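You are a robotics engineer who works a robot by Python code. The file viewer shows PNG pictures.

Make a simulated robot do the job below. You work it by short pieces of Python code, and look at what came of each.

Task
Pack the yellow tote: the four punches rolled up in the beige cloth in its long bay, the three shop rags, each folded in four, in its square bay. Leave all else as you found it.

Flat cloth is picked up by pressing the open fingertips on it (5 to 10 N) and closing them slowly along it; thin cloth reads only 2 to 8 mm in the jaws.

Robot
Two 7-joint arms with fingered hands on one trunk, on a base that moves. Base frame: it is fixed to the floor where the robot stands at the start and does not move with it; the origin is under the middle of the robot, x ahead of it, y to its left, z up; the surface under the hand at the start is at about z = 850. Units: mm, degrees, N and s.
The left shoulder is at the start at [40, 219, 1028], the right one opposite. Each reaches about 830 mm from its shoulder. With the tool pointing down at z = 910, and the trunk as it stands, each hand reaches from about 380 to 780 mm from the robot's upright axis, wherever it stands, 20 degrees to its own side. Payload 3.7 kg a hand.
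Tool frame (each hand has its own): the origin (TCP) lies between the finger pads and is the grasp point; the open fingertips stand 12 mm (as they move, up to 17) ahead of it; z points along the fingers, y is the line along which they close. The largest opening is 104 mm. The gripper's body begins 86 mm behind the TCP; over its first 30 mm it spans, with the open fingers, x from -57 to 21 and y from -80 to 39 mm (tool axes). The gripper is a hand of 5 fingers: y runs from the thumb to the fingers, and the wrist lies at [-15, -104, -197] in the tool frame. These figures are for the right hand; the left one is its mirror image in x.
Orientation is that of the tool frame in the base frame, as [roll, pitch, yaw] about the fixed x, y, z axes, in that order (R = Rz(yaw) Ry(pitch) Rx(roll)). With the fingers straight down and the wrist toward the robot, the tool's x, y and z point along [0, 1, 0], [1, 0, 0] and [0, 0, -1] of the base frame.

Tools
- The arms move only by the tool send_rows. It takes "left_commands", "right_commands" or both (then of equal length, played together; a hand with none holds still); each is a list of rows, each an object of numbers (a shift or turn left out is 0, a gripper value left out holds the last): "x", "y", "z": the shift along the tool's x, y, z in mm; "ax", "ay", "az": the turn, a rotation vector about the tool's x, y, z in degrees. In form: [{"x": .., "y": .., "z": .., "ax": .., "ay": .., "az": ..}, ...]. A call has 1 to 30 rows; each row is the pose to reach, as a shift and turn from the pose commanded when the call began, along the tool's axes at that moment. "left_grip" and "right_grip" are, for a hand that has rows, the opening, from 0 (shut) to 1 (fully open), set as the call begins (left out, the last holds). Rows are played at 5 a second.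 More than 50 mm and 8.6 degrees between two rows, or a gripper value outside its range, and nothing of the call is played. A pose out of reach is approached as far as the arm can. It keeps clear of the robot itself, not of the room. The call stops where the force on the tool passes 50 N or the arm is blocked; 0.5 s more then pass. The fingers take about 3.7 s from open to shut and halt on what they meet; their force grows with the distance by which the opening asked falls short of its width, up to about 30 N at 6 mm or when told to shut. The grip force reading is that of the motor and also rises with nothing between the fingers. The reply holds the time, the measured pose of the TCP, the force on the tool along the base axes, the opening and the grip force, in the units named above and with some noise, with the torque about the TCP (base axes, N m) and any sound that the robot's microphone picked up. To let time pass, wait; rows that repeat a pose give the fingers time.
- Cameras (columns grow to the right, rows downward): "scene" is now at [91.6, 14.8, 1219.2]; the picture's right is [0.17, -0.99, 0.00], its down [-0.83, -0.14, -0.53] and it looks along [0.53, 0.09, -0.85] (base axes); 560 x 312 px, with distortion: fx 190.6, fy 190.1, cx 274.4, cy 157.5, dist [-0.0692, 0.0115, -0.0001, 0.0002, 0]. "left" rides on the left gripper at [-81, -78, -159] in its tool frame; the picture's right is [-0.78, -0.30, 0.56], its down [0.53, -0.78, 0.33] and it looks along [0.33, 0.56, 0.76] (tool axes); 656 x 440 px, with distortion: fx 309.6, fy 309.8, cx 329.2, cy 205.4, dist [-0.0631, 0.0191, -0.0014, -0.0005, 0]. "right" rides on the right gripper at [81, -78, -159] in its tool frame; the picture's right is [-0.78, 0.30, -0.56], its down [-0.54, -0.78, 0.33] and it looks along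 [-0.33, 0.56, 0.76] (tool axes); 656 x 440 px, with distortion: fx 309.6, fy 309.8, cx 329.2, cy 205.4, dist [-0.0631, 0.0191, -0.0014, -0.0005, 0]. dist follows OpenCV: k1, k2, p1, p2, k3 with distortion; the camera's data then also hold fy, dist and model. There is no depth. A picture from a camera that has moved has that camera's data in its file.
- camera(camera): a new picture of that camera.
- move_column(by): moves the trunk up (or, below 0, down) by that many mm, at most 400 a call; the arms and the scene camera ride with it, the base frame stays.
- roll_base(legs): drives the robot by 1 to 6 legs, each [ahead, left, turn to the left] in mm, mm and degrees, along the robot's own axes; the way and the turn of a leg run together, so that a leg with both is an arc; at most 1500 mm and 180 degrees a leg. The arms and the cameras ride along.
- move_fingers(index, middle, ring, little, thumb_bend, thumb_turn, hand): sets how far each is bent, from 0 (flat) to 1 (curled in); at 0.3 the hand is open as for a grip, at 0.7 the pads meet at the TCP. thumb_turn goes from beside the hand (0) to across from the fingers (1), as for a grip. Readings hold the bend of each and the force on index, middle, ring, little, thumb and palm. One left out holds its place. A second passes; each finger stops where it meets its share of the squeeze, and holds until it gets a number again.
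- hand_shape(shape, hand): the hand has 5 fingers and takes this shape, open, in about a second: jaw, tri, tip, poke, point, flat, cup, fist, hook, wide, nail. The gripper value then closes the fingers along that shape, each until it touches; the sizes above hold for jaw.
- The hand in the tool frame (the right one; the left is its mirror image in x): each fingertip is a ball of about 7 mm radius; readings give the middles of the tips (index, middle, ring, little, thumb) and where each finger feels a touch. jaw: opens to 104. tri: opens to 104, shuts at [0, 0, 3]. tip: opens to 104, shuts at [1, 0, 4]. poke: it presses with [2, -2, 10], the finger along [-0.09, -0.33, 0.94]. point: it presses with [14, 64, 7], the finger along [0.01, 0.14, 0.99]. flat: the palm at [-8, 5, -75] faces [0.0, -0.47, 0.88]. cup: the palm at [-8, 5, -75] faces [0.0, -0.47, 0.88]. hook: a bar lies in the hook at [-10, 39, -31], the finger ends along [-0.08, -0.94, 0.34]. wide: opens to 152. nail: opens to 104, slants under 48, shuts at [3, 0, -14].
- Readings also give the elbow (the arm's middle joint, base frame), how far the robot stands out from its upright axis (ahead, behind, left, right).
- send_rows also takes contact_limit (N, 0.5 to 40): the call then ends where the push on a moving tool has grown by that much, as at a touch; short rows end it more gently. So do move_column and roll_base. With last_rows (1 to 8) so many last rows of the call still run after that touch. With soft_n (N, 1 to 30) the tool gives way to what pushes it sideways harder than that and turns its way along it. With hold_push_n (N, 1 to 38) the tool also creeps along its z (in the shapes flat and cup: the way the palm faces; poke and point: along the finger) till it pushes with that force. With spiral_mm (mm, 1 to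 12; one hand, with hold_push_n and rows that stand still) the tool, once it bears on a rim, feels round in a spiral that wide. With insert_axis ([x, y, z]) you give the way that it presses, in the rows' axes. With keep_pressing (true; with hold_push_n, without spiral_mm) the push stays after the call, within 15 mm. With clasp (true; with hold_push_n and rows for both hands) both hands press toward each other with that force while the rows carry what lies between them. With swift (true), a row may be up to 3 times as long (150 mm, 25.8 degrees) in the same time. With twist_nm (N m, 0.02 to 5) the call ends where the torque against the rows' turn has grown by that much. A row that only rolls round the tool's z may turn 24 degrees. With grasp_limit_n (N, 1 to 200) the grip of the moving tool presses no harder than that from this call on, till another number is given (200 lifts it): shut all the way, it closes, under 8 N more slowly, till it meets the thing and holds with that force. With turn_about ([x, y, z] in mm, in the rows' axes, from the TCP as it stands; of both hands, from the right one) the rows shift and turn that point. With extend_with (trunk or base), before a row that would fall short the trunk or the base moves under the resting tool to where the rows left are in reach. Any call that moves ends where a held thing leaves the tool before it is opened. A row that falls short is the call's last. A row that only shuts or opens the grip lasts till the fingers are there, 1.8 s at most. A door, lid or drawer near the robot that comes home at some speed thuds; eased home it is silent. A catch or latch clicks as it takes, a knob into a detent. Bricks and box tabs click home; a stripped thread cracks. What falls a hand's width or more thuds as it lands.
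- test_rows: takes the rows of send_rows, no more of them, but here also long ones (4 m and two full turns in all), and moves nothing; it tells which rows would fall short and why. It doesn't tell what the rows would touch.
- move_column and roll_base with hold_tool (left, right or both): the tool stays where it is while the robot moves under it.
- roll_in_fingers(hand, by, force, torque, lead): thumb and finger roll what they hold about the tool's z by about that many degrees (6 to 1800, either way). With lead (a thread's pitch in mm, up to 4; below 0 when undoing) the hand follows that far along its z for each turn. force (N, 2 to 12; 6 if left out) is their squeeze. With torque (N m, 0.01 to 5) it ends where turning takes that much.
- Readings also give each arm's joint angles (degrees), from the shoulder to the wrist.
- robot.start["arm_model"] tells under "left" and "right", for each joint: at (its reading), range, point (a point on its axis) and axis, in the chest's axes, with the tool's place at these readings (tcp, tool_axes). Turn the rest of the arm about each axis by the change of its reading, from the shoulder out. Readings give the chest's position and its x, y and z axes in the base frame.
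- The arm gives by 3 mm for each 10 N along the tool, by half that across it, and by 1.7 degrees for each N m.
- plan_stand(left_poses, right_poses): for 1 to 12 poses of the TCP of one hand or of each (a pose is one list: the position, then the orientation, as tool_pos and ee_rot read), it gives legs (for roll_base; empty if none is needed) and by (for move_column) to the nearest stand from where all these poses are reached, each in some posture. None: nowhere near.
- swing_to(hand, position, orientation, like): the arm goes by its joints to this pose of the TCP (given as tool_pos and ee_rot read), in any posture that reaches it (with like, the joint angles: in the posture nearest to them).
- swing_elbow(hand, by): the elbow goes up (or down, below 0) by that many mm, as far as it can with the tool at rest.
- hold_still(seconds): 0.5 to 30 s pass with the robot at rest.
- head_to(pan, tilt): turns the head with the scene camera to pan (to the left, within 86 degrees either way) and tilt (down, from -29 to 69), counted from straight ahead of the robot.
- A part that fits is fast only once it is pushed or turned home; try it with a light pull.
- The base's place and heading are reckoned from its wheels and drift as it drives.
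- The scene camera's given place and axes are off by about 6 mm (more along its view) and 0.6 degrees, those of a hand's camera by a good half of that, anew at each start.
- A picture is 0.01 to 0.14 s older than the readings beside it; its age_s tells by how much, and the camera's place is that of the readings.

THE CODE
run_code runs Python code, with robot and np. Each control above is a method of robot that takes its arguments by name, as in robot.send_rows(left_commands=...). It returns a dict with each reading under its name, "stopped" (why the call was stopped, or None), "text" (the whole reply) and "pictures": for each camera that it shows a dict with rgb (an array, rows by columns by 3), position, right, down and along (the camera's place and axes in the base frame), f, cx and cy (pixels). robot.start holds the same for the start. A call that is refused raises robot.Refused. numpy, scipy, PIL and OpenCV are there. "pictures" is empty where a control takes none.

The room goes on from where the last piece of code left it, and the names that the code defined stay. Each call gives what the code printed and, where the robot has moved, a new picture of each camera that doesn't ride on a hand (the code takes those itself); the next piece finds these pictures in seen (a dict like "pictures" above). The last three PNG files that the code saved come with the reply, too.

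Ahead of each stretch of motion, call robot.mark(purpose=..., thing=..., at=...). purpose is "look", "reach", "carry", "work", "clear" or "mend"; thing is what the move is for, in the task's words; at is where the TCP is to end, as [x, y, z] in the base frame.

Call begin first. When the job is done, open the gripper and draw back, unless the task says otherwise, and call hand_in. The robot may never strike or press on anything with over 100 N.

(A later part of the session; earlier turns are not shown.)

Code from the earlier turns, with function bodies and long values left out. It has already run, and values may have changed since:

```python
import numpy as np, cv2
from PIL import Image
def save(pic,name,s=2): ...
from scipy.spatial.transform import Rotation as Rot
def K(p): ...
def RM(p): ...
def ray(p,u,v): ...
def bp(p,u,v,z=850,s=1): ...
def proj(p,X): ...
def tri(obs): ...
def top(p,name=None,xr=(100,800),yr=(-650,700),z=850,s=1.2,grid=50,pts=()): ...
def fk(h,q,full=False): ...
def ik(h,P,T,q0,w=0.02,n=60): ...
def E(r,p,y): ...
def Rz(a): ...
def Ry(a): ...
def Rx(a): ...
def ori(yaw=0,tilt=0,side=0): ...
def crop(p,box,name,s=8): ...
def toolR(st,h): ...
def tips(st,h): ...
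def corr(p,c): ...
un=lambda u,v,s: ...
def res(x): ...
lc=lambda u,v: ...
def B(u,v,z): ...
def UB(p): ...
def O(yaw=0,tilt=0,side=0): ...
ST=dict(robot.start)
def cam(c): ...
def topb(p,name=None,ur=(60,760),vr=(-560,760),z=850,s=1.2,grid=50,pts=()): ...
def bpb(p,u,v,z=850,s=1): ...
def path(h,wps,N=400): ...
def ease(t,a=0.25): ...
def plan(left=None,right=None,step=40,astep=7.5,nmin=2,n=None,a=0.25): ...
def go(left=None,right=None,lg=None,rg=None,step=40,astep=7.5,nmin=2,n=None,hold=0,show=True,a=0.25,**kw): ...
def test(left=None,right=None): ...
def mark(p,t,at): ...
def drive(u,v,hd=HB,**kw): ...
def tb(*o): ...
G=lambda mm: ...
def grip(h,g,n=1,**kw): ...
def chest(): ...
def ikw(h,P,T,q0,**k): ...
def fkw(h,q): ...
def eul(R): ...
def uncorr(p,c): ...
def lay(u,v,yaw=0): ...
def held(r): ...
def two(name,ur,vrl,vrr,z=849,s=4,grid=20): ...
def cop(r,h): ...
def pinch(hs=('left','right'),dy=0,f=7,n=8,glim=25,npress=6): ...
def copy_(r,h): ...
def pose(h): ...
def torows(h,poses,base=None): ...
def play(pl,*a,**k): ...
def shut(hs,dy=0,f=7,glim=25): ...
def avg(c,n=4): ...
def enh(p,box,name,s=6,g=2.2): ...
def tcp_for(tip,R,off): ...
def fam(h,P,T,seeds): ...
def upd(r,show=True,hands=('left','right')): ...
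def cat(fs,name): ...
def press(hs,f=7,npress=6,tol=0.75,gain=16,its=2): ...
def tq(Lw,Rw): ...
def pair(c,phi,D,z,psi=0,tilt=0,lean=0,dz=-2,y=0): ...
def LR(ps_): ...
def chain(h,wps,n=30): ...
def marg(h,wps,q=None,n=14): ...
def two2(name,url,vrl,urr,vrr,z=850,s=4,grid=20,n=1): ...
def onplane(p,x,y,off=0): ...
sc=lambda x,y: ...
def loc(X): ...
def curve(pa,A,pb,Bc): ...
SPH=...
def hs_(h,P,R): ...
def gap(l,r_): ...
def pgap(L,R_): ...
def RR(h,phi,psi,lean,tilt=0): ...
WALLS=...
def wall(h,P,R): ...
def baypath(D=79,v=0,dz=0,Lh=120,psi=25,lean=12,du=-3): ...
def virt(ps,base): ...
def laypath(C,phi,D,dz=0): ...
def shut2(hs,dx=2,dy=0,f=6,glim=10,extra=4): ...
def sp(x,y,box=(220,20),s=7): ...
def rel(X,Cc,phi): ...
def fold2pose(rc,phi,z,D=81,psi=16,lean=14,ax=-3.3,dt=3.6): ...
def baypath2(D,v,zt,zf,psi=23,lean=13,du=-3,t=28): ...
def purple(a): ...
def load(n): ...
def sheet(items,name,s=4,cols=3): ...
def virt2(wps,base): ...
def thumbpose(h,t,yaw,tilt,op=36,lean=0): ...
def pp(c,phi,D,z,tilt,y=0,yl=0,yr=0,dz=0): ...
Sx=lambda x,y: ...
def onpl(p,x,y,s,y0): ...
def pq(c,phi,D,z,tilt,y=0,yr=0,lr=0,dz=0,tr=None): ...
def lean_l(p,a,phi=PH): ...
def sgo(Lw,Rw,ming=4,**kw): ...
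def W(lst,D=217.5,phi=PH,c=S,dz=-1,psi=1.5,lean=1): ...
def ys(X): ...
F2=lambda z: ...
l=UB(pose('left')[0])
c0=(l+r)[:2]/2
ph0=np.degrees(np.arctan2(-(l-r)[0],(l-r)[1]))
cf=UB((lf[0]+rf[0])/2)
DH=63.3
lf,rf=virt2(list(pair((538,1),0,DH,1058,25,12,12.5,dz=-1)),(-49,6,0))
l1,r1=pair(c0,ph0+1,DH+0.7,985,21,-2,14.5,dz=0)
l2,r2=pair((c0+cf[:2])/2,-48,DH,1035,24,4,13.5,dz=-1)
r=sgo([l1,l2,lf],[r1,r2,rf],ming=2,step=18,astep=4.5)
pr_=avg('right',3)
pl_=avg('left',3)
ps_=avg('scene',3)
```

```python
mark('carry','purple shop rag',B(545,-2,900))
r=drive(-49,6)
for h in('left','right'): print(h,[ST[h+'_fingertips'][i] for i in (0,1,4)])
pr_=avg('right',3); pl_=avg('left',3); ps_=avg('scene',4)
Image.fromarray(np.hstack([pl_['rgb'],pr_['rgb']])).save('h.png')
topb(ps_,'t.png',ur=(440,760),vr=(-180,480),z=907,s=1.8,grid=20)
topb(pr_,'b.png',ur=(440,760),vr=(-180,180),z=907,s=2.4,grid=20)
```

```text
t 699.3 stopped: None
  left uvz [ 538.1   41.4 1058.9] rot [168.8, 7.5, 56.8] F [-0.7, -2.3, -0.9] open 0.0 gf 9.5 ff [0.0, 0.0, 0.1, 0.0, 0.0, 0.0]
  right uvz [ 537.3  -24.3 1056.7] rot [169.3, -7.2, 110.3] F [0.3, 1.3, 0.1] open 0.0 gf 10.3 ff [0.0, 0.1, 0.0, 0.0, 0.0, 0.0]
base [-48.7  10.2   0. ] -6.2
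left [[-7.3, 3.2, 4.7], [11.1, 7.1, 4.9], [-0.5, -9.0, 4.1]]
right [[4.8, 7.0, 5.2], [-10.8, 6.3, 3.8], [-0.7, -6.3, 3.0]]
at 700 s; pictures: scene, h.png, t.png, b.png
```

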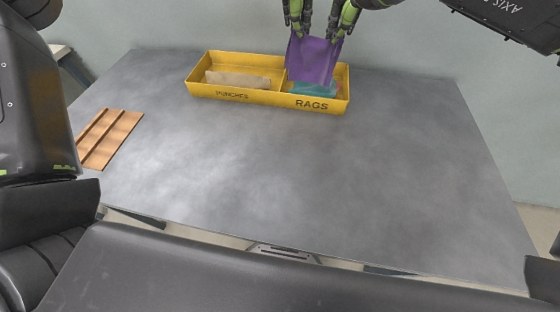

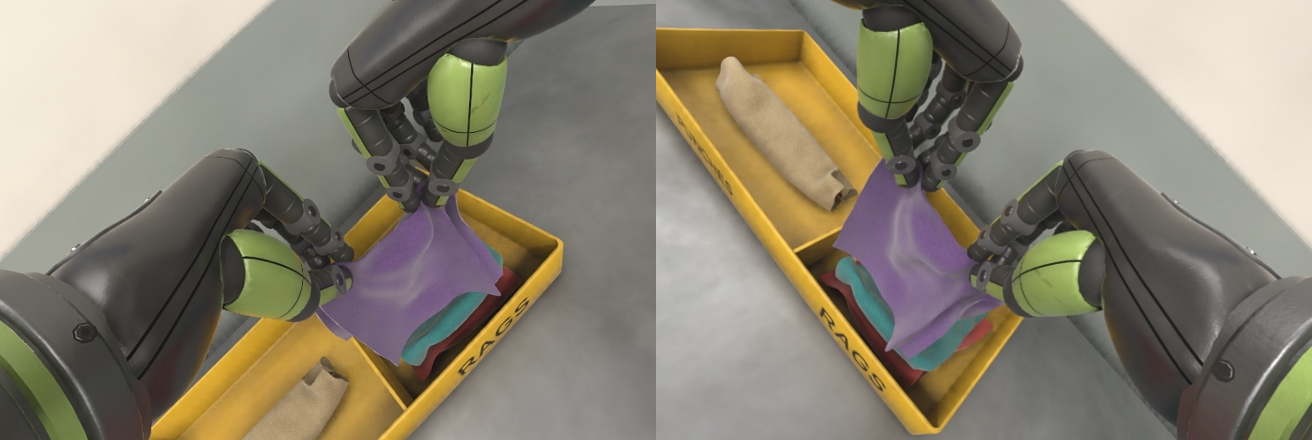

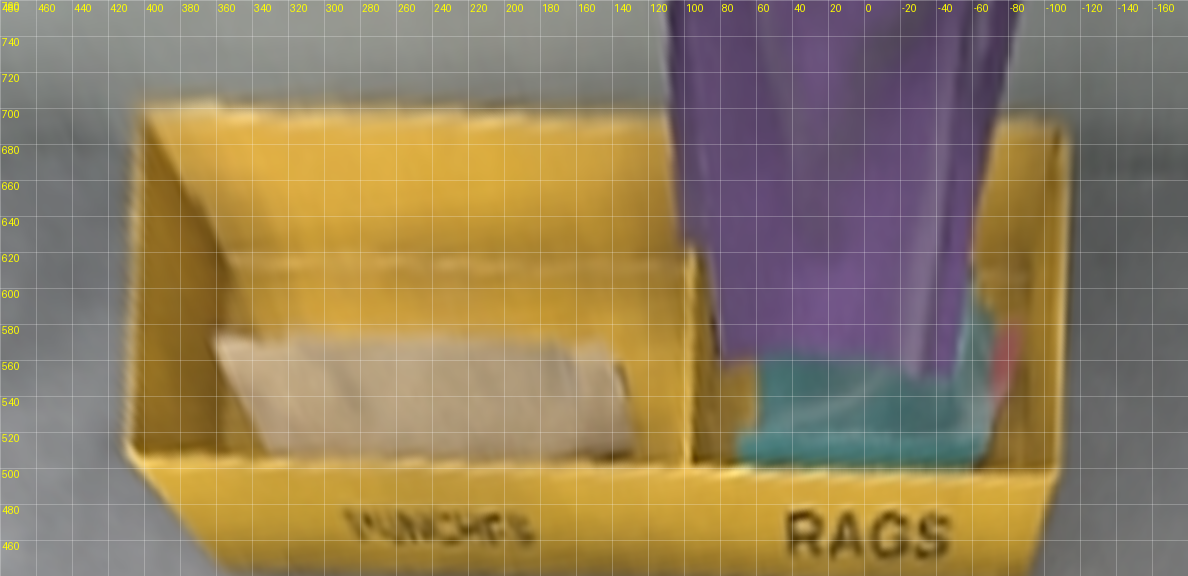

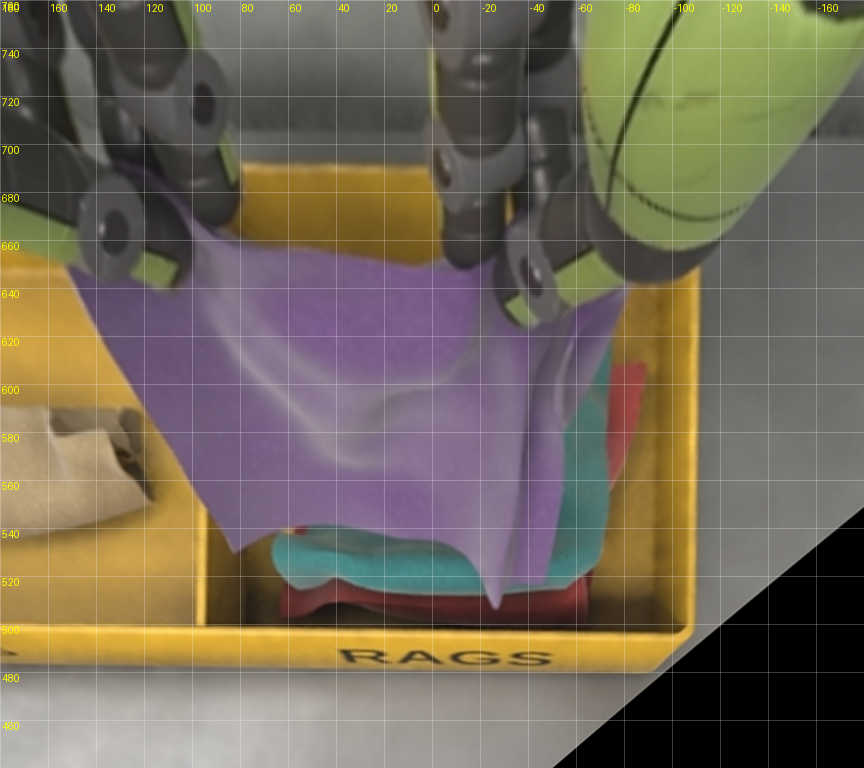

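```python
VB=-8; DH=65
wp=[pair((630,VB+4),0,DH,1036,24,22,12.8,dz=-2),pair((668,VB),0,DH,1012,23,28,13,dz=-2)]
L_=[a for a,b in wp]; R_=[b for a,b in wp]
allw=baypath2(DH,VB,990,900)
for a_,b_ in allw: print(UB(a_[0]),wall('left',*a_),wall('right',*b_),gap(a_,b_))
print(tq(L_+[a for a,b in allw[2:]],R_+[b for a,b in allw[2:]]))
mark('carry','purple shop rag',B(545,VB,900))
r=sgo(L_,R_,step=18)
pr_=avg('right',3); pl_=avg('left',3); ps_=avg('scene',4)
Image.fromarray(np.hstack([pl_['rgb'],pr_['rgb']])).save('h.png'); enh(ps_,(260,10,380,120),'c.png',8,1.6)
```

```text
[ 642.    24.5 1032. ] (121.2, 3, 15) (114.0, 2, 15) (4.4, 0, 0)
[ 678.    24.5 1004. ] (79.7, 1, 15) (79.6, 1, 15) (4.4, 0, 0)
[659.   24.5 989. ] (74.8, 1, 15) (75.3, 2, 15) (4.4, 0, 0)
[629.   24.5 978. ] (76.8, 3, 15) (66.9, 2, 15) (4.4, 0, 0)
[595.   24.5 955. ] (64.2, 3, 15) (52.9, 2, 15) (4.4, 0, 0)
[567.   24.5 926. ] (37.3, 0, 16) (32.8, 0, 16) (4.4, 0, 0)
[545.   24.5 900. ] (10.8, 0, 16) (6.9, 0, 16) (4.4, 0, 0)
every row is in reach
gap (4.4, 0, 0) every row is in reach
t 702.7 stopped: None
  left uvz [ 668.3   23.3 1012.1] rot [154.2, 1.4, 56.9] F [-1.5, -2.9, -1.1] open 0.0 gf 9.7 ff [0.1, 0.0, 0.0, 0.0, 0.0, 0.0]
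  right uvz [ 668.6  -40.3 1010.3] rot [154.3, -1.3, 109.6] F [0.4, 1.5, -0.6] open 0.0 gf 10.3 ff [0.0, 0.0, 0.1, 0.0, 0.0, 0.0]
at 703 s; pictures: scene, h.png, c.png
```

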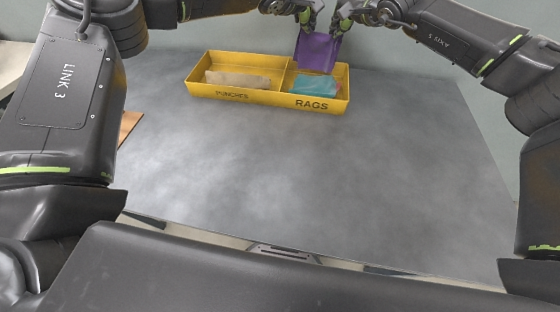

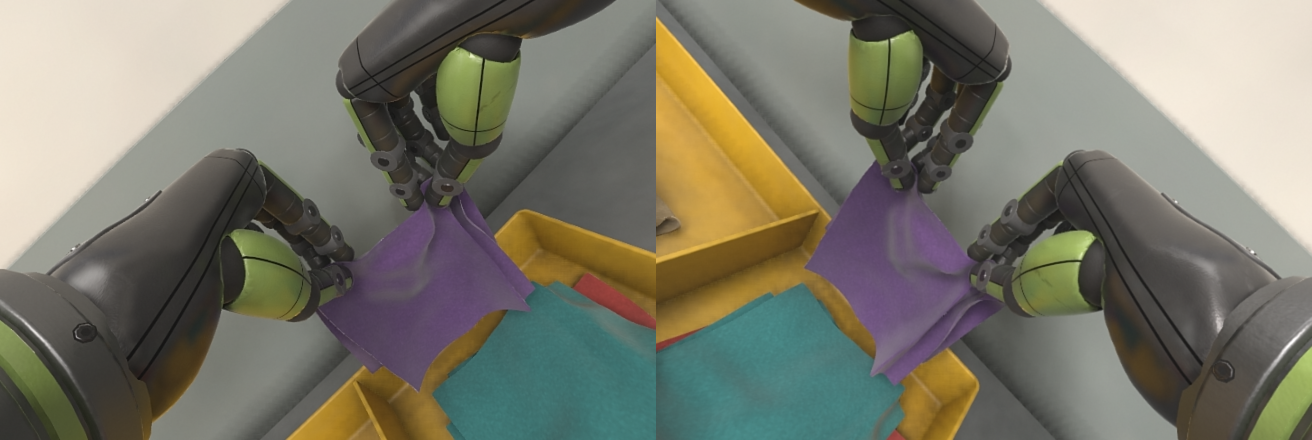

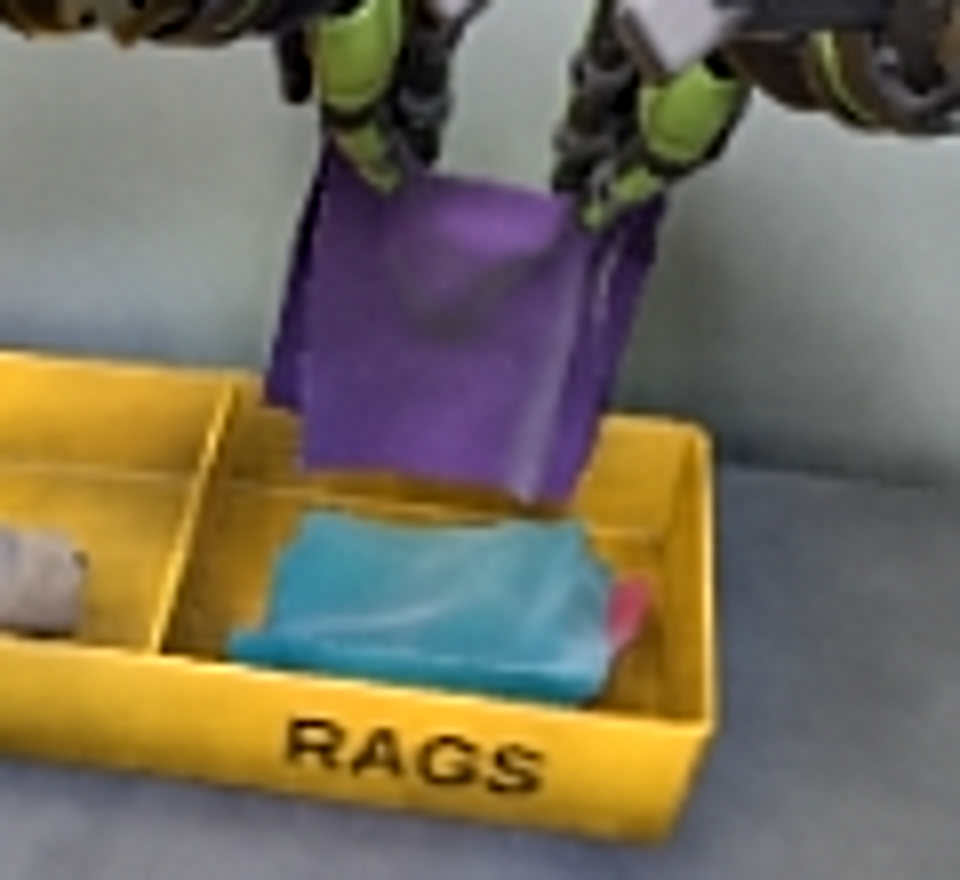

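```python
s_=lambda x,y:(ps_,260+x/8,10+y/8,1)
print('nearL',tb(s_(300,468),(pl_,418,390,1),(pr_,805-656,267,1)))
print('nearR top',tb(s_(528,503),(pl_,529,312,1),(pr_,870-656,376,1)))
print('nearR fold',tb(s_(565,505),(pl_,533,291,1),(pr_,894-656,387,1)))
print('farL',tb(s_(263,400),(pl_,373,373,1)))
print('teal farL',tb(s_(312,513),(pl_,432,396,1),(pr_,805-656,284,1)))
print('teal farR',tb(s_(578,522),(pl_,556,282,1),(pr_,905-656,385,1)))
print('tote far right',tb(s_(705,425),(pl_,520,210,1),(pr_,979-656,381,1)))
enh(pl_,(300,170,600,420),'a.png',3,2.0); enh(pr_,(120,150,380,420),'b.png',3,2.0)
```

```text
nearL (array([650.2,  53.1, 891.5]), [2.9, 4.9, 3.2])
nearR top (array([621.4, -41.1, 906.5]), [1.6, 4.5, 5.0])
nearR fold (array([631.7, -57.9, 900.7]), [1.9, 4.6, 5.2])
farL (array([678.5,  72.1, 902.6]), [4.7, 4.7])
teal farL (array([653.5,  48.3, 868.4]), [0.8, 4.3, 4.6])
teal farR (array([628.3, -65.8, 901.4]), [6.7, 11.2, 13.9])
tote far right (array([ 672. , -107.6,  918.5]), [2.7, 5.7, 7.5])
at 703 s; pictures: a.png, b.png
```

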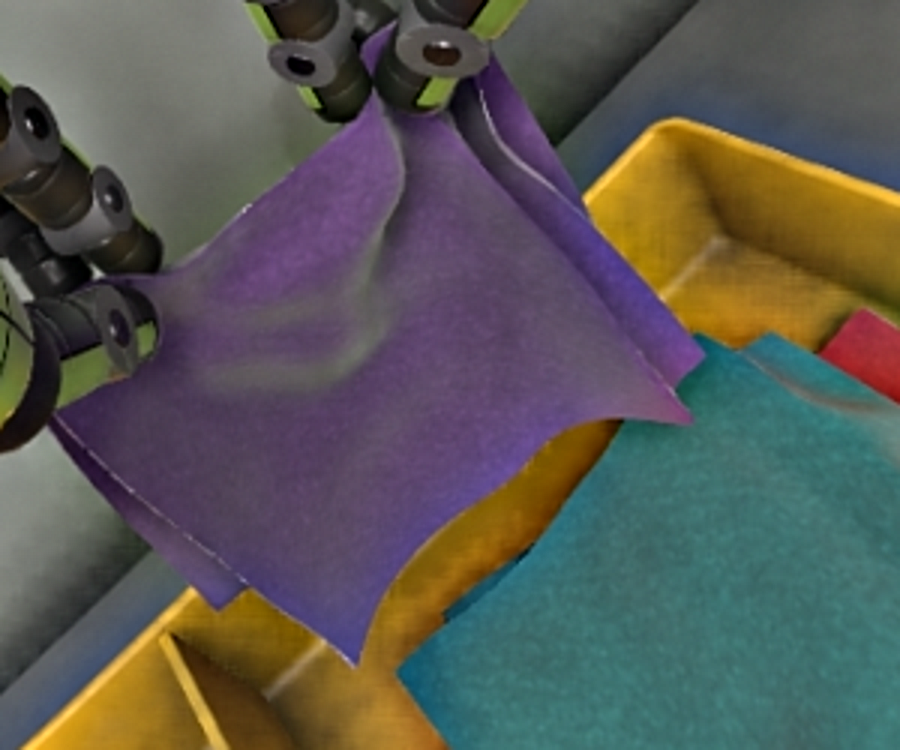

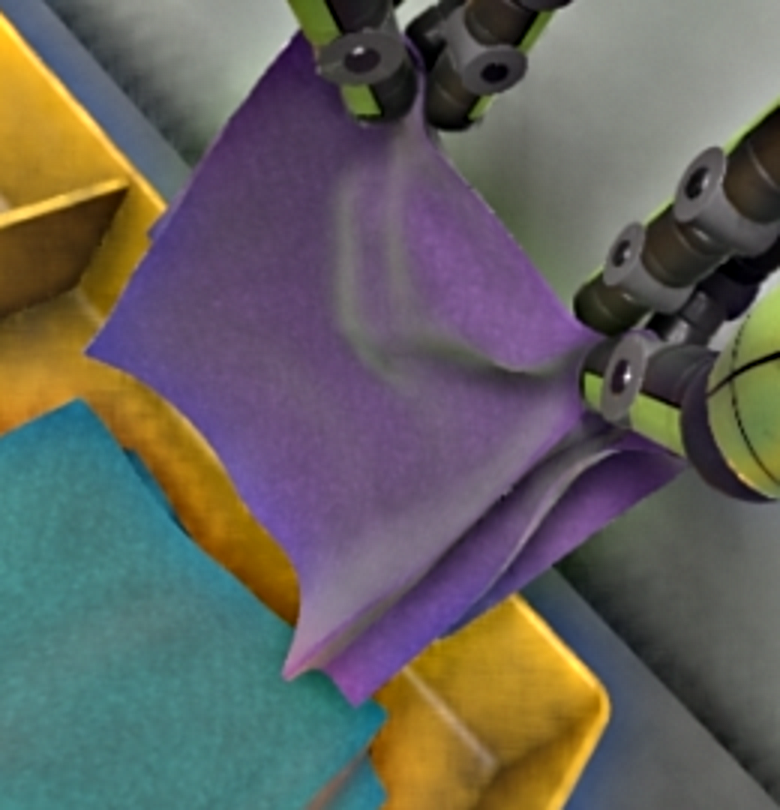

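```python
DH=64.5
PB=lambda u,z,t,psi=23.5,lean=13: pair((u,VB),0,DH,z,psi,t,lean,dz=-3)
wp=[PB(683,997,30),PB(688,985,31),PB(668,981,31),PB(645,979,30)]
L_=[a for a,b in wp]; R_=[b for a,b in wp]
r=sgo(L_,R_,step=8,a=.15)
pr_=avg('right',3); pl_=avg('left',3); ps_=avg('scene',4)
Image.fromarray(np.hstack([pl_['rgb'],pr_['rgb']])).save('h.png'); enh(ps_,(260,10,380,120),'c.png',8,1.6)
```

```text
gap (4.8, 0, 0) every row is in reach
t 706.3 stopped: None
  left uvz [644.6  22.8 978.6] rot [152.9, -0.2, 56.6] F [-1.5, -3.8, -1.1] open 0.0 gf 9.6 ff [0.1, 0.0, 0.1, 0.1, 0.0, 0.1]
  right uvz [644.6 -40.8 976. ] rot [152.6, 0.1, 109.9] F [0.6, 2.2, -0.6] open 0.0 gf 9.6 ff [0.0, 0.1, 0.0, 0.0, 0.0, 0.0]
at 706 s; pictures: scene, h.png, c.png
```

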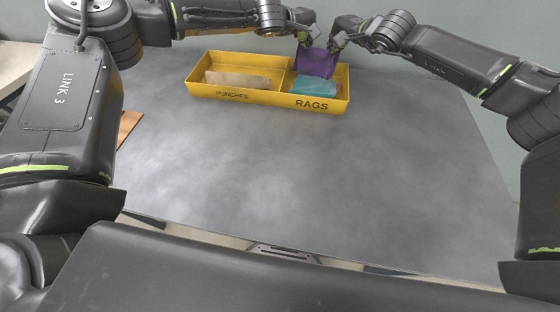

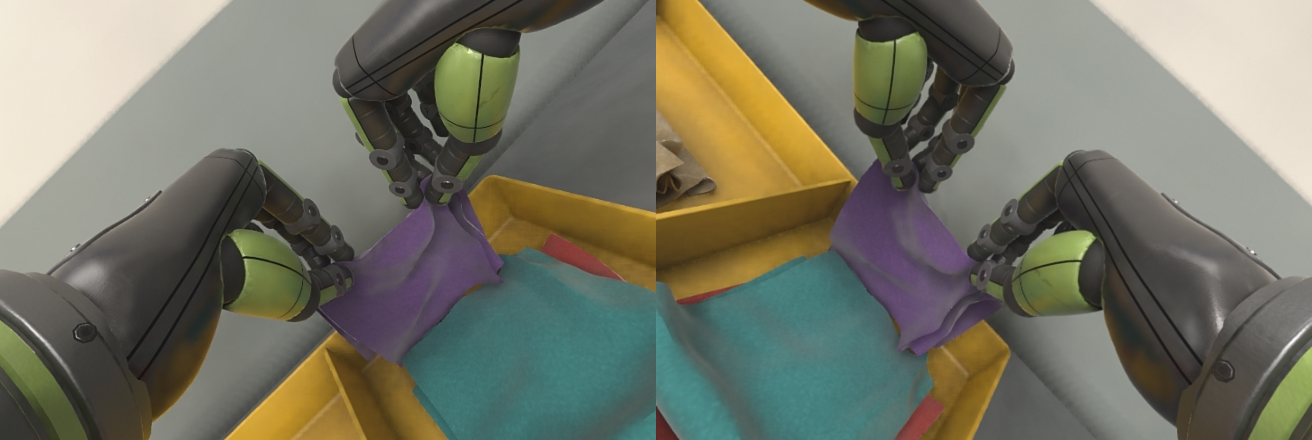

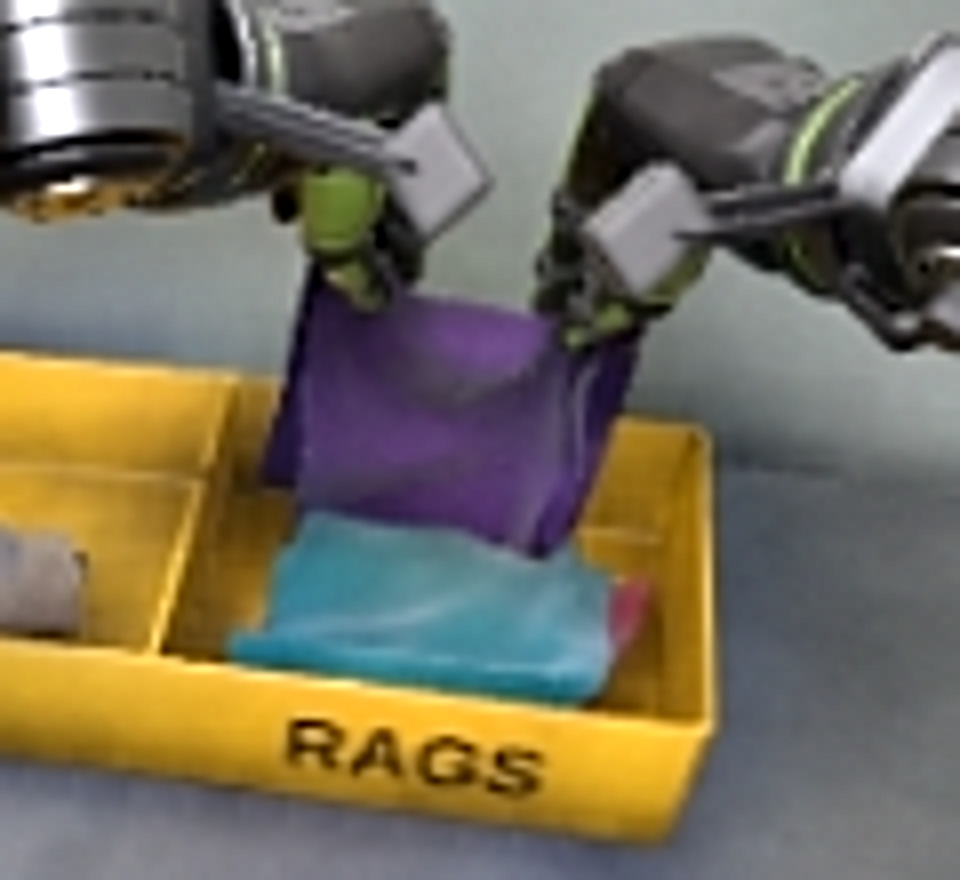

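```python
enh(pl_,(320,170,560,380),'a.png',4,2.0); enh(pr_,(150,160,370,380),'b.png',4,2.0)
print('nearR top',tb(s_(532,553),(pl_,501,284,1),(pr_,896-656,350,1)))
print('nearR fold',tb(s_(552,556),(pl_,503,262,1),(pr_,918-656,355,1)))
print('nearL',tb(s_(300,510),(pl_,399,364,1),(pr_,830-656,247,1)))
```

```text
nearR top (array([618. , -44.3, 886.2]), [2.0, 4.0, 5.4])
nearR fold (array([633.2, -58.6, 877.9]), [4.0, 5.3, 6.7])
nearL (array([645.4,  50.7, 874.5]), [3.3, 5.2, 3.5])
at 706 s; pictures: a.png, b.png
```

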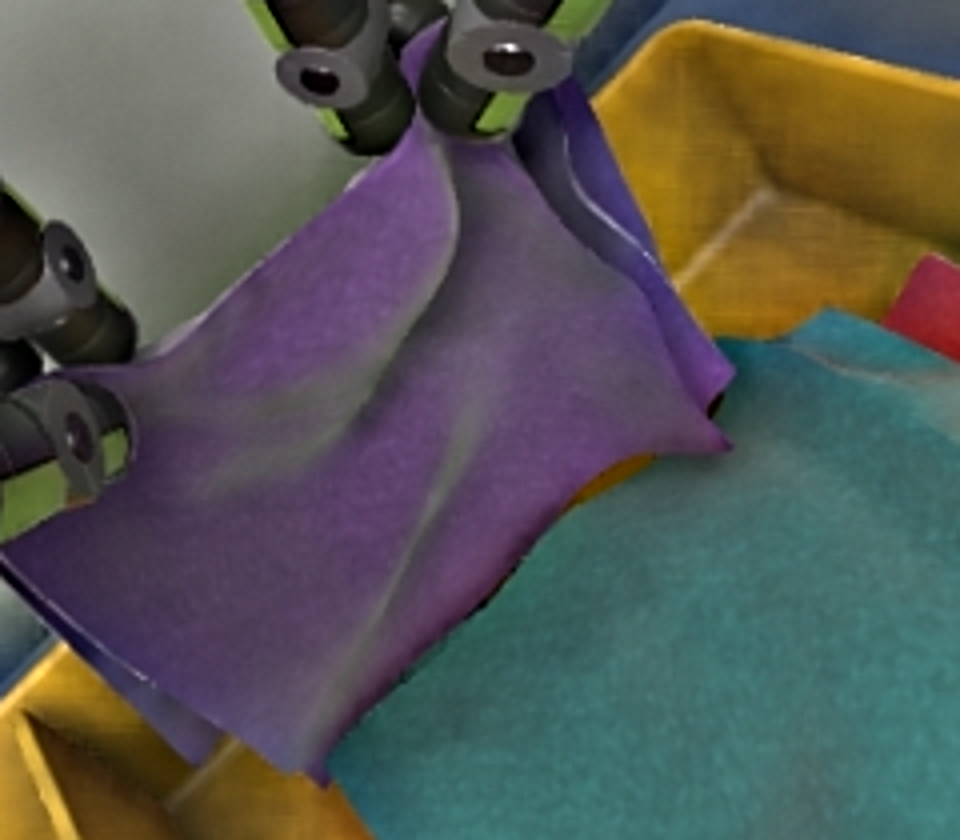

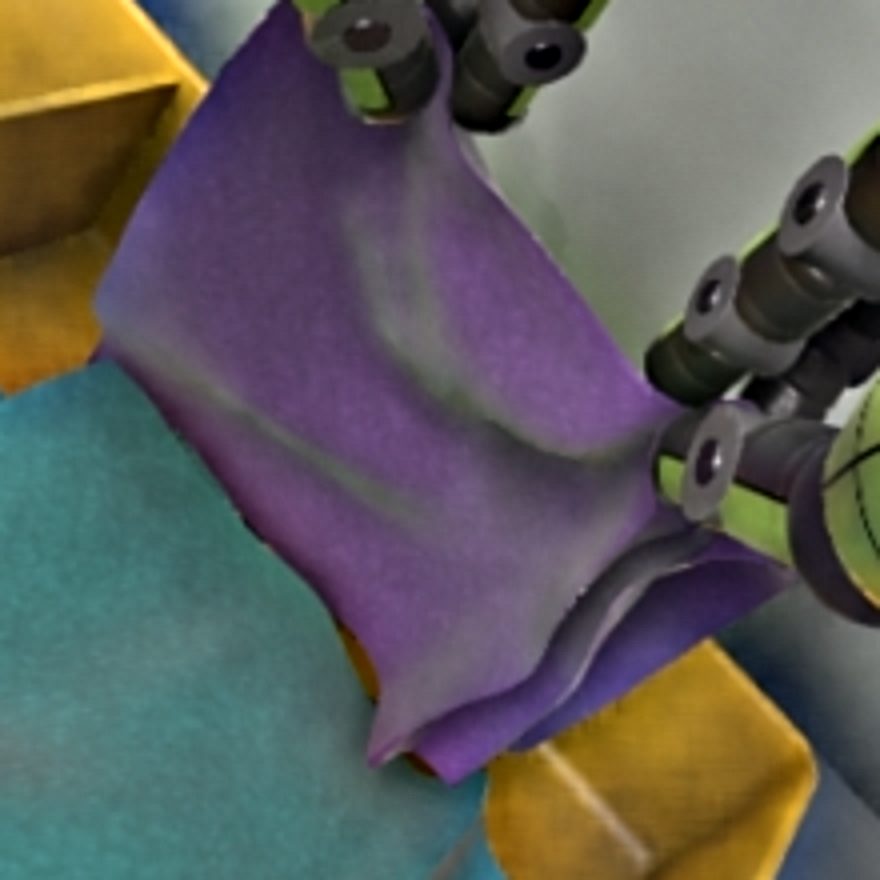

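```python
DH=62.3
wp=[PB(618,976,29,24,13.3),PB(597,964,26,24,13.3)]
L_=[a for a,b in wp]; R_=[b for a,b in wp]
r=sgo(L_,R_,step=8,a=.2)
pr_=avg('right',3); pl_=avg('left',3); ps_=avg('scene',4)
Image.fromarray(np.hstack([pl_['rgb'],pr_['rgb']])).save('h.png'); enh(ps_,(260,10,380,120),'c.png',8,1.6)
```

```text
gap (4.3, 0, 0) every row is in reach
t 708.7 stopped: None
  left uvz [596.8  24.8 964. ] rot [156.2, 1.7, 56.4] F [-1.4, -2.3, -1.0] open 0.0 gf 10.1 ff [0.0, 0.0, 0.0, 0.1, 0.0, 0.0]
  right uvz [596.6 -39.2 960.7] rot [156.5, -1.6, 110.4] F [0.3, 1.1, -0.6] open 0.0 gf 10.2 ff [0.0, 0.0, 0.0, 0.0, 0.0, 0.0]
at 709 s; pictures: scene, h.png, c.png
```

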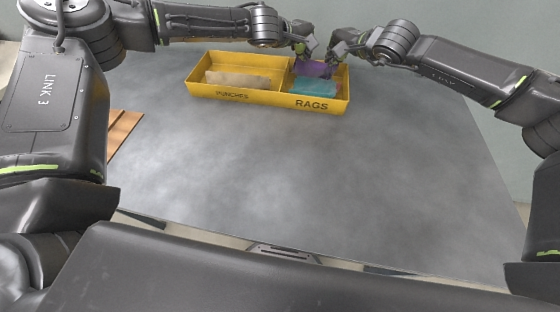

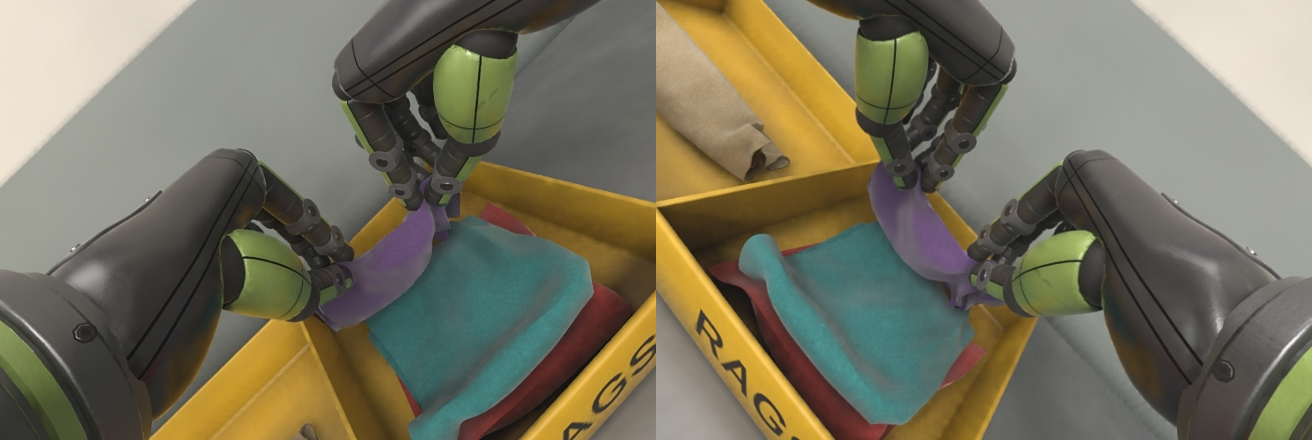

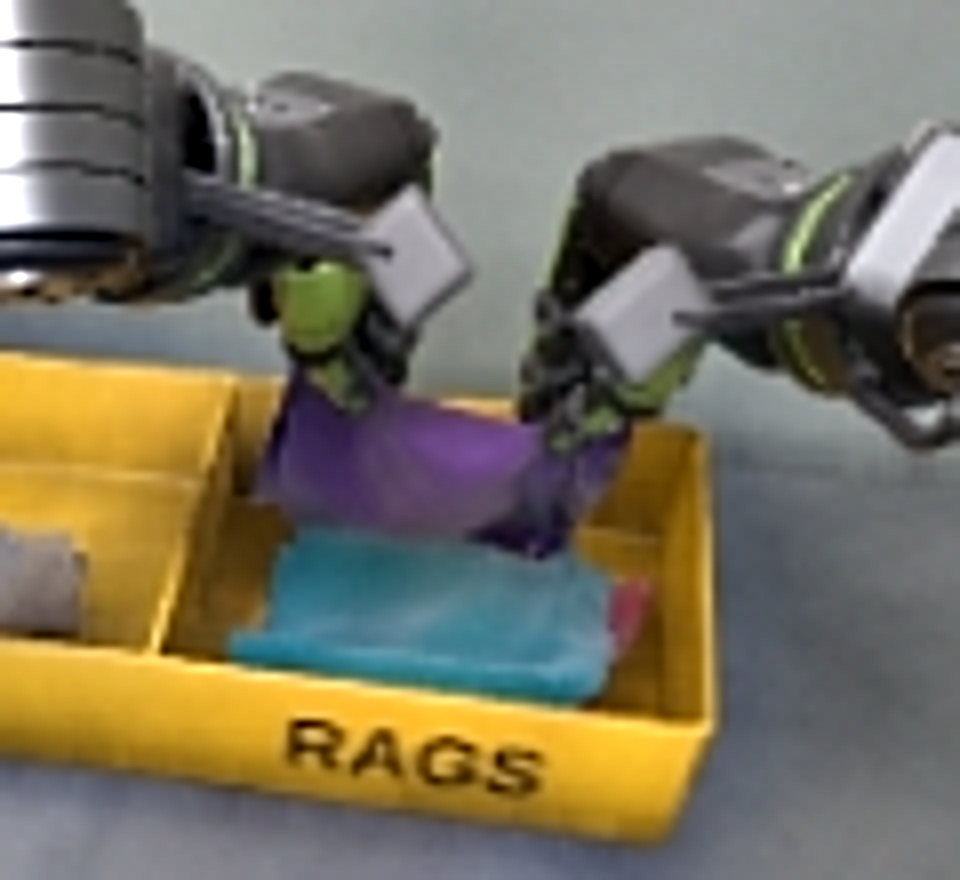

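```python
DH=63
wp=[PB(570,937,15,24,13.3),PB(544,904,3,24,13.3)]
L_=[a for a,b in wp]; R_=[b for a,b in wp]
pl=plan(L_,R_,step=8)
print(min(wall('left',*p) for p in pl['left']),min(wall('right',*p) for p in pl['right']))
r=sgo(L_,R_,step=9,contact_limit=8)
pr_=avg('right',3); pl_=avg('left',3); ps_=avg('scene',4)
Image.fromarray(np.hstack([pl_['rgb'],pr_['rgb']])).save('h.png'); enh(ps_,(260,10,380,120),'c.png',8,1.6)
```

```text
(15.3, 0, 15) (10.3, 0, 15)
gap (6.6, 0, 0) every row is in reach
t 713.6 stopped: None
  left uvz [544.1  23.5 905. ] rot [177.1, 12.3, 58.6] F [0.3, 0.0, -0.6] open 0.0 gf 9.7 ff [0.0, 0.1, 0.0, 0.0, 0.1, 0.0]
  right uvz [544.4 -39.2 901. ] rot [177.3, -12.2, 107.9] F [-0.1, -0.5, 0.2] open 0.0 gf 10.2 ff [0.1, 0.0, 0.0, 0.0, 0.0, 0.1]
at 714 s; pictures: scene, h.png, c.png
```

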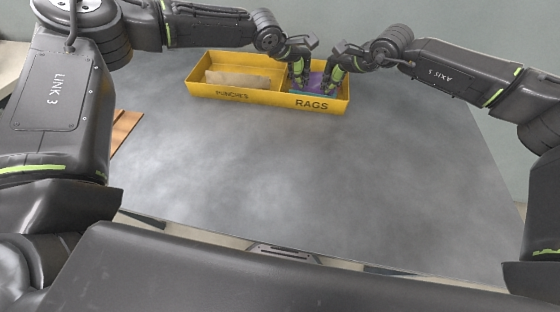

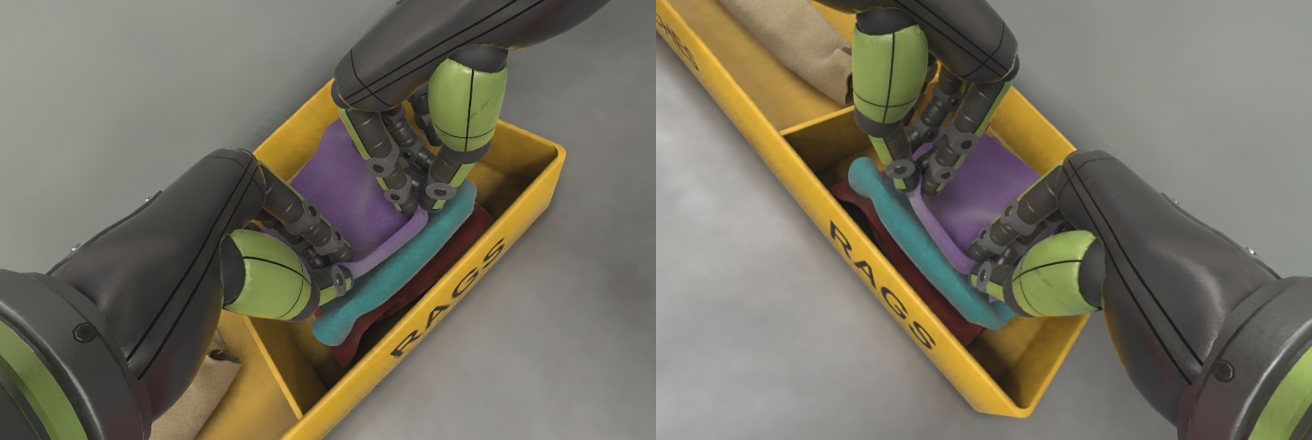

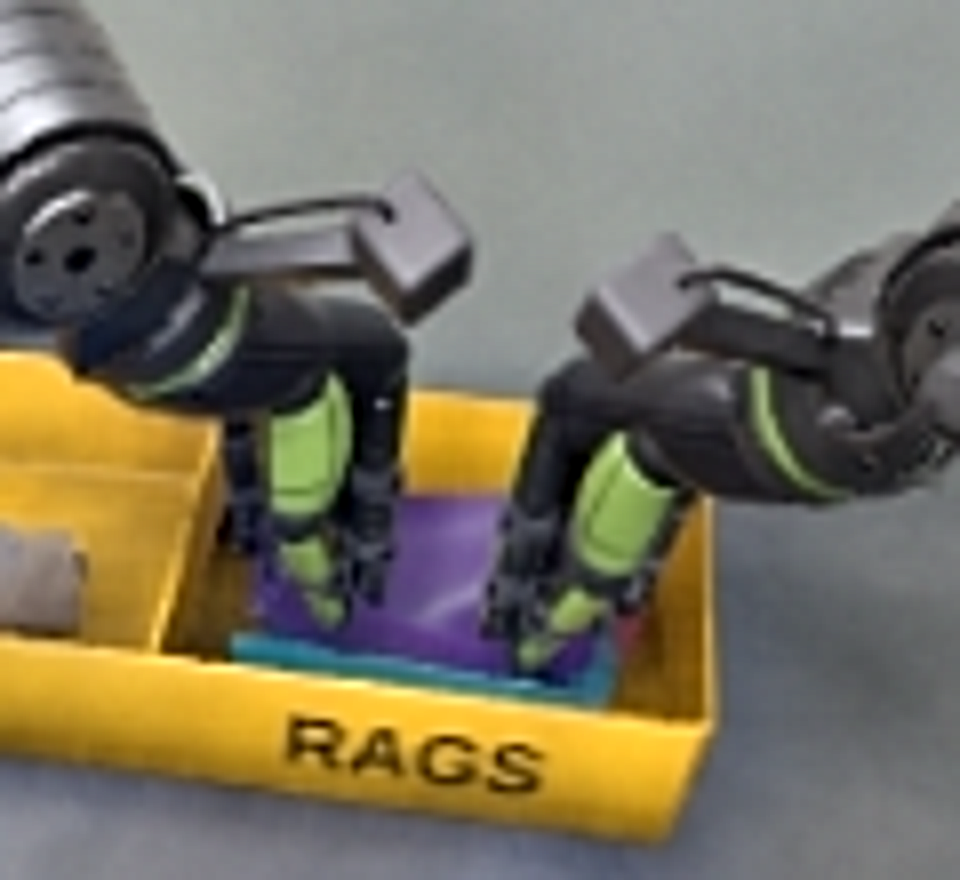

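```python
DH=64
wp=[PB(538,901,0,24,13.3),PB(529,922,-5,24,13.3)]
L_=[a for a,b in wp]; R_=[b for a,b in wp]
op0=(ST['left_opening'],ST['right_opening'])
pl=plan(L_,R_,n=10)
print(min(wall('left',*p) for p in pl['left']),min(wall('right',*p) for p in pl['right']))
```

```text
(2.3, 0, 15) (-3.1, 0, 15)
at 714 s; pictures: none, as the robot has not moved
```

```python
print(SPH[13:18],WALLS)
for wp in ([PB(539,903,0,24,13.3),PB(531,924,-5,24,13.3)],[PB(540,905,-1,24,13.3),PB(533,926,-6,24,13.3)]):
    L_=[a for a,b in wp]; R_=[b for a,b in wp]; pl=plan(L_,R_,n=10)
    print([wall('right',*p)[0] for p in pl['right']])
    print([np.round(UB(p+R@np.array([0,-17,3])))[[0,2]].tolist() for p,R in pl['right']])
```

```text
[((-43, 28, -12), 7), ((-28, 27, 0), 7), ((0, -28, 3), 7), ((0, -42, -30), 11)] [((496, -106, 850), (501, 420, 907)), ((689, -106, 850), (694, 420, 907)), ((496, -106, 850), (694, -101, 907)), ((496, 103, 850), (694, 107, 907))]
[10.1, 8.2, 5.6, 3.6, 1.7, 0.0, -1.0, 2.1, 5.6, 6.9]
[[528.0, 897.0], [526.0, 897.0], [524.0, 897.0], [522.0, 898.0], [520.0, 900.0], [518.0, 904.0], [517.0, 908.0], [516.0, 914.0], [515.0, 918.0], [515.0, 920.0]]
[10.3, 8.9, 7.0, 5.3, 3.7, 2.2, 2.4, 5.6, 8.8, 9.9]
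[[528.0, 897.0], [527.0, 898.0], [525.0, 899.0], [523.0, 900.0], [522.0, 903.0], [520.0, 906.0], [519.0, 911.0], [518.0, 917.0], [517.0, 920.0], [517.0, 922.0]]
at 714 s; pictures: none, as the robot has not moved
```

```python
wp=[PB(540,904,-1,24,13.3),PB(532,926,-6,24,13.3)]
L_=[a for a,b in wp]; R_=[b for a,b in wp]
mark('clear','purple shop rag',(L_[-1][0]+R_[-1][0])/2)
r=sgo(L_,R_,lg=G(20),rg=G(20),n=10)
pr_=avg('right',2); pl_=avg('left',2); ps_=avg('scene',3)
Image.fromarray(np.hstack([pl_['rgb'],pr_['rgb']])).save('h.png'); enh(ps_,(260,10,380,120),'c.png',8,1.6)
```

```text
gap (8.3, 0, 0) every row is in reach
t 715.8 stopped: None
  left uvz [532.3  24.7 925.1] rot [-174.3, 15.4, 60.6] F [0.9, 0.5, -0.4] open 20.4 gf 0.1 ff [0.0, 0.1, 0.0, 0.0, 0.0, 0.0]
  right uvz [532.1 -39.6 923.7] rot [-174.5, -15.7, 106.1] F [-0.5, -0.3, 0.2] open 20.4 gf 0.0 ff [0.0, 0.1, 0.0, 0.0, 0.0, 0.1]
at 716 s; pictures: scene, h.png, c.png
```

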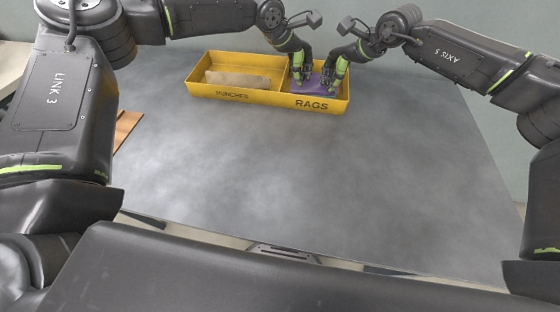

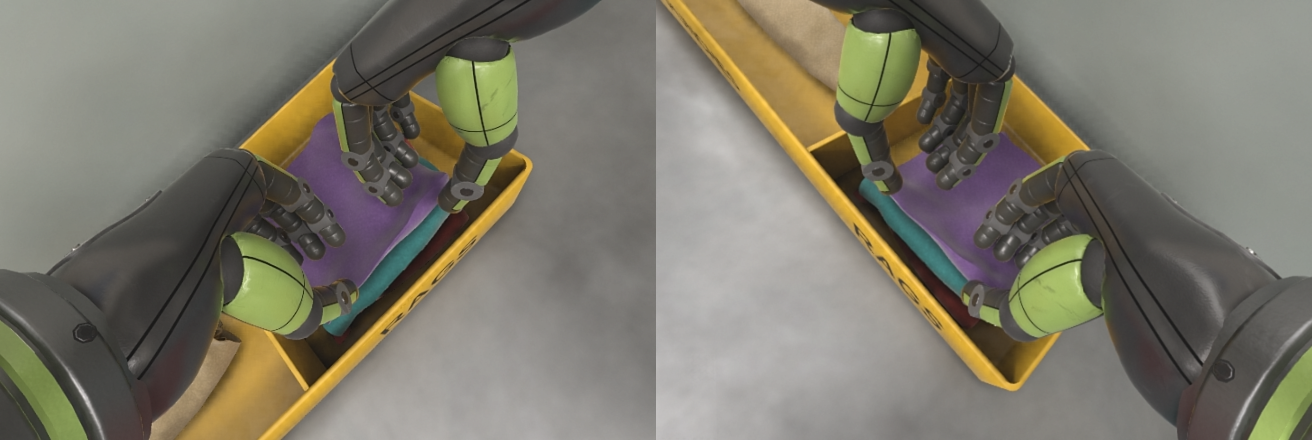

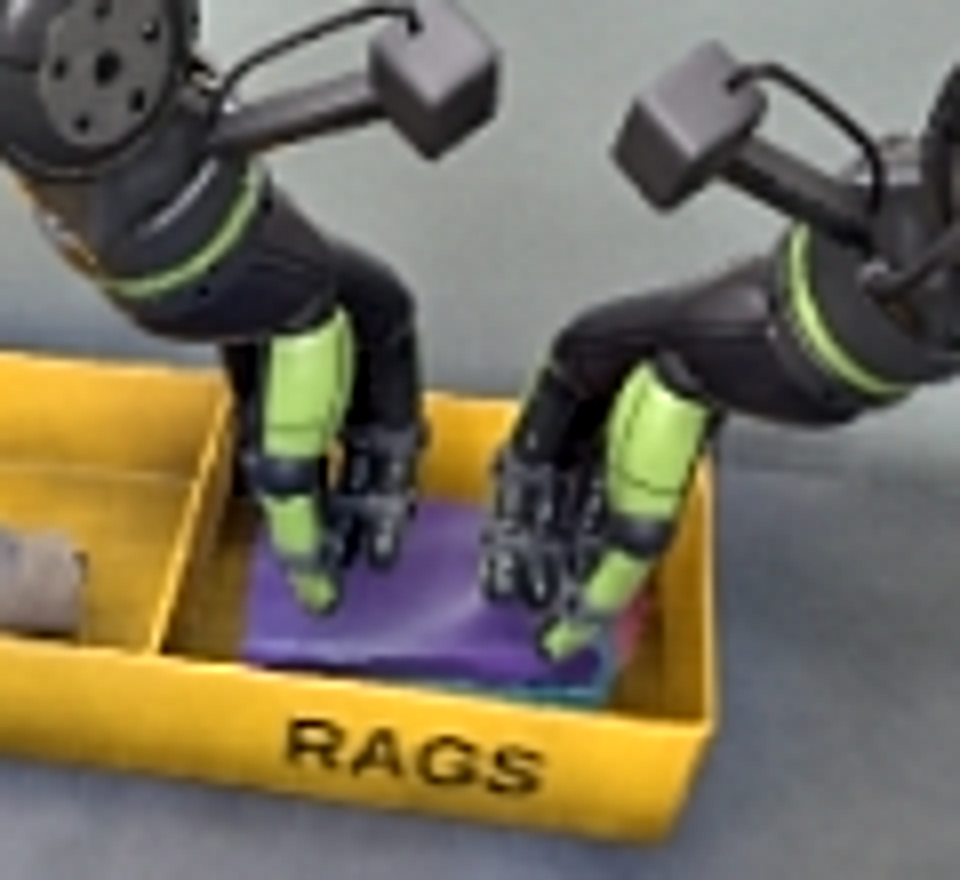

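```python
l0,r0=pair((530,VB),0,90,975,21,-5,12); l1,r1=pair((490,VB+10),0,270,1030,5,0,3)
mark('clear','purple shop rag',(l1[0]+r1[0])/2)
r=sgo([l0,l1],[r0,r1],lg=1,rg=1,step=22,n=13)
pr_=avg('right',4); pl_=avg('left',4); ps_=avg('scene',5)
Image.fromarray(np.hstack([pl_['rgb'],pr_['rgb']])).save('h.png'); enh(ps_,(175,35,365,125),'c.png',7,1.4)
```

```text
gap (8.7, 0, 0) every row is in reach
t 718.8 stopped: None
  left uvz [ 489.6  136.8 1030.3] rot [-179.5, 3.2, 78.6] F [-0.1, -0.4, -0.3] open 96.9 gf 0.0 ff [0.0, 0.0, 0.0, 0.0, 0.0, 0.0]
  right uvz [ 489.9 -133.3 1028.1] rot [-179.9, -3.2, 88.1] F [-0.6, -0.4, 0.2] open 101.9 gf 0.1 ff [0.0, 0.0, 0.1, 0.1, 0.0, 0.1]
at 727 s; pictures: scene, h.png, c.png
```

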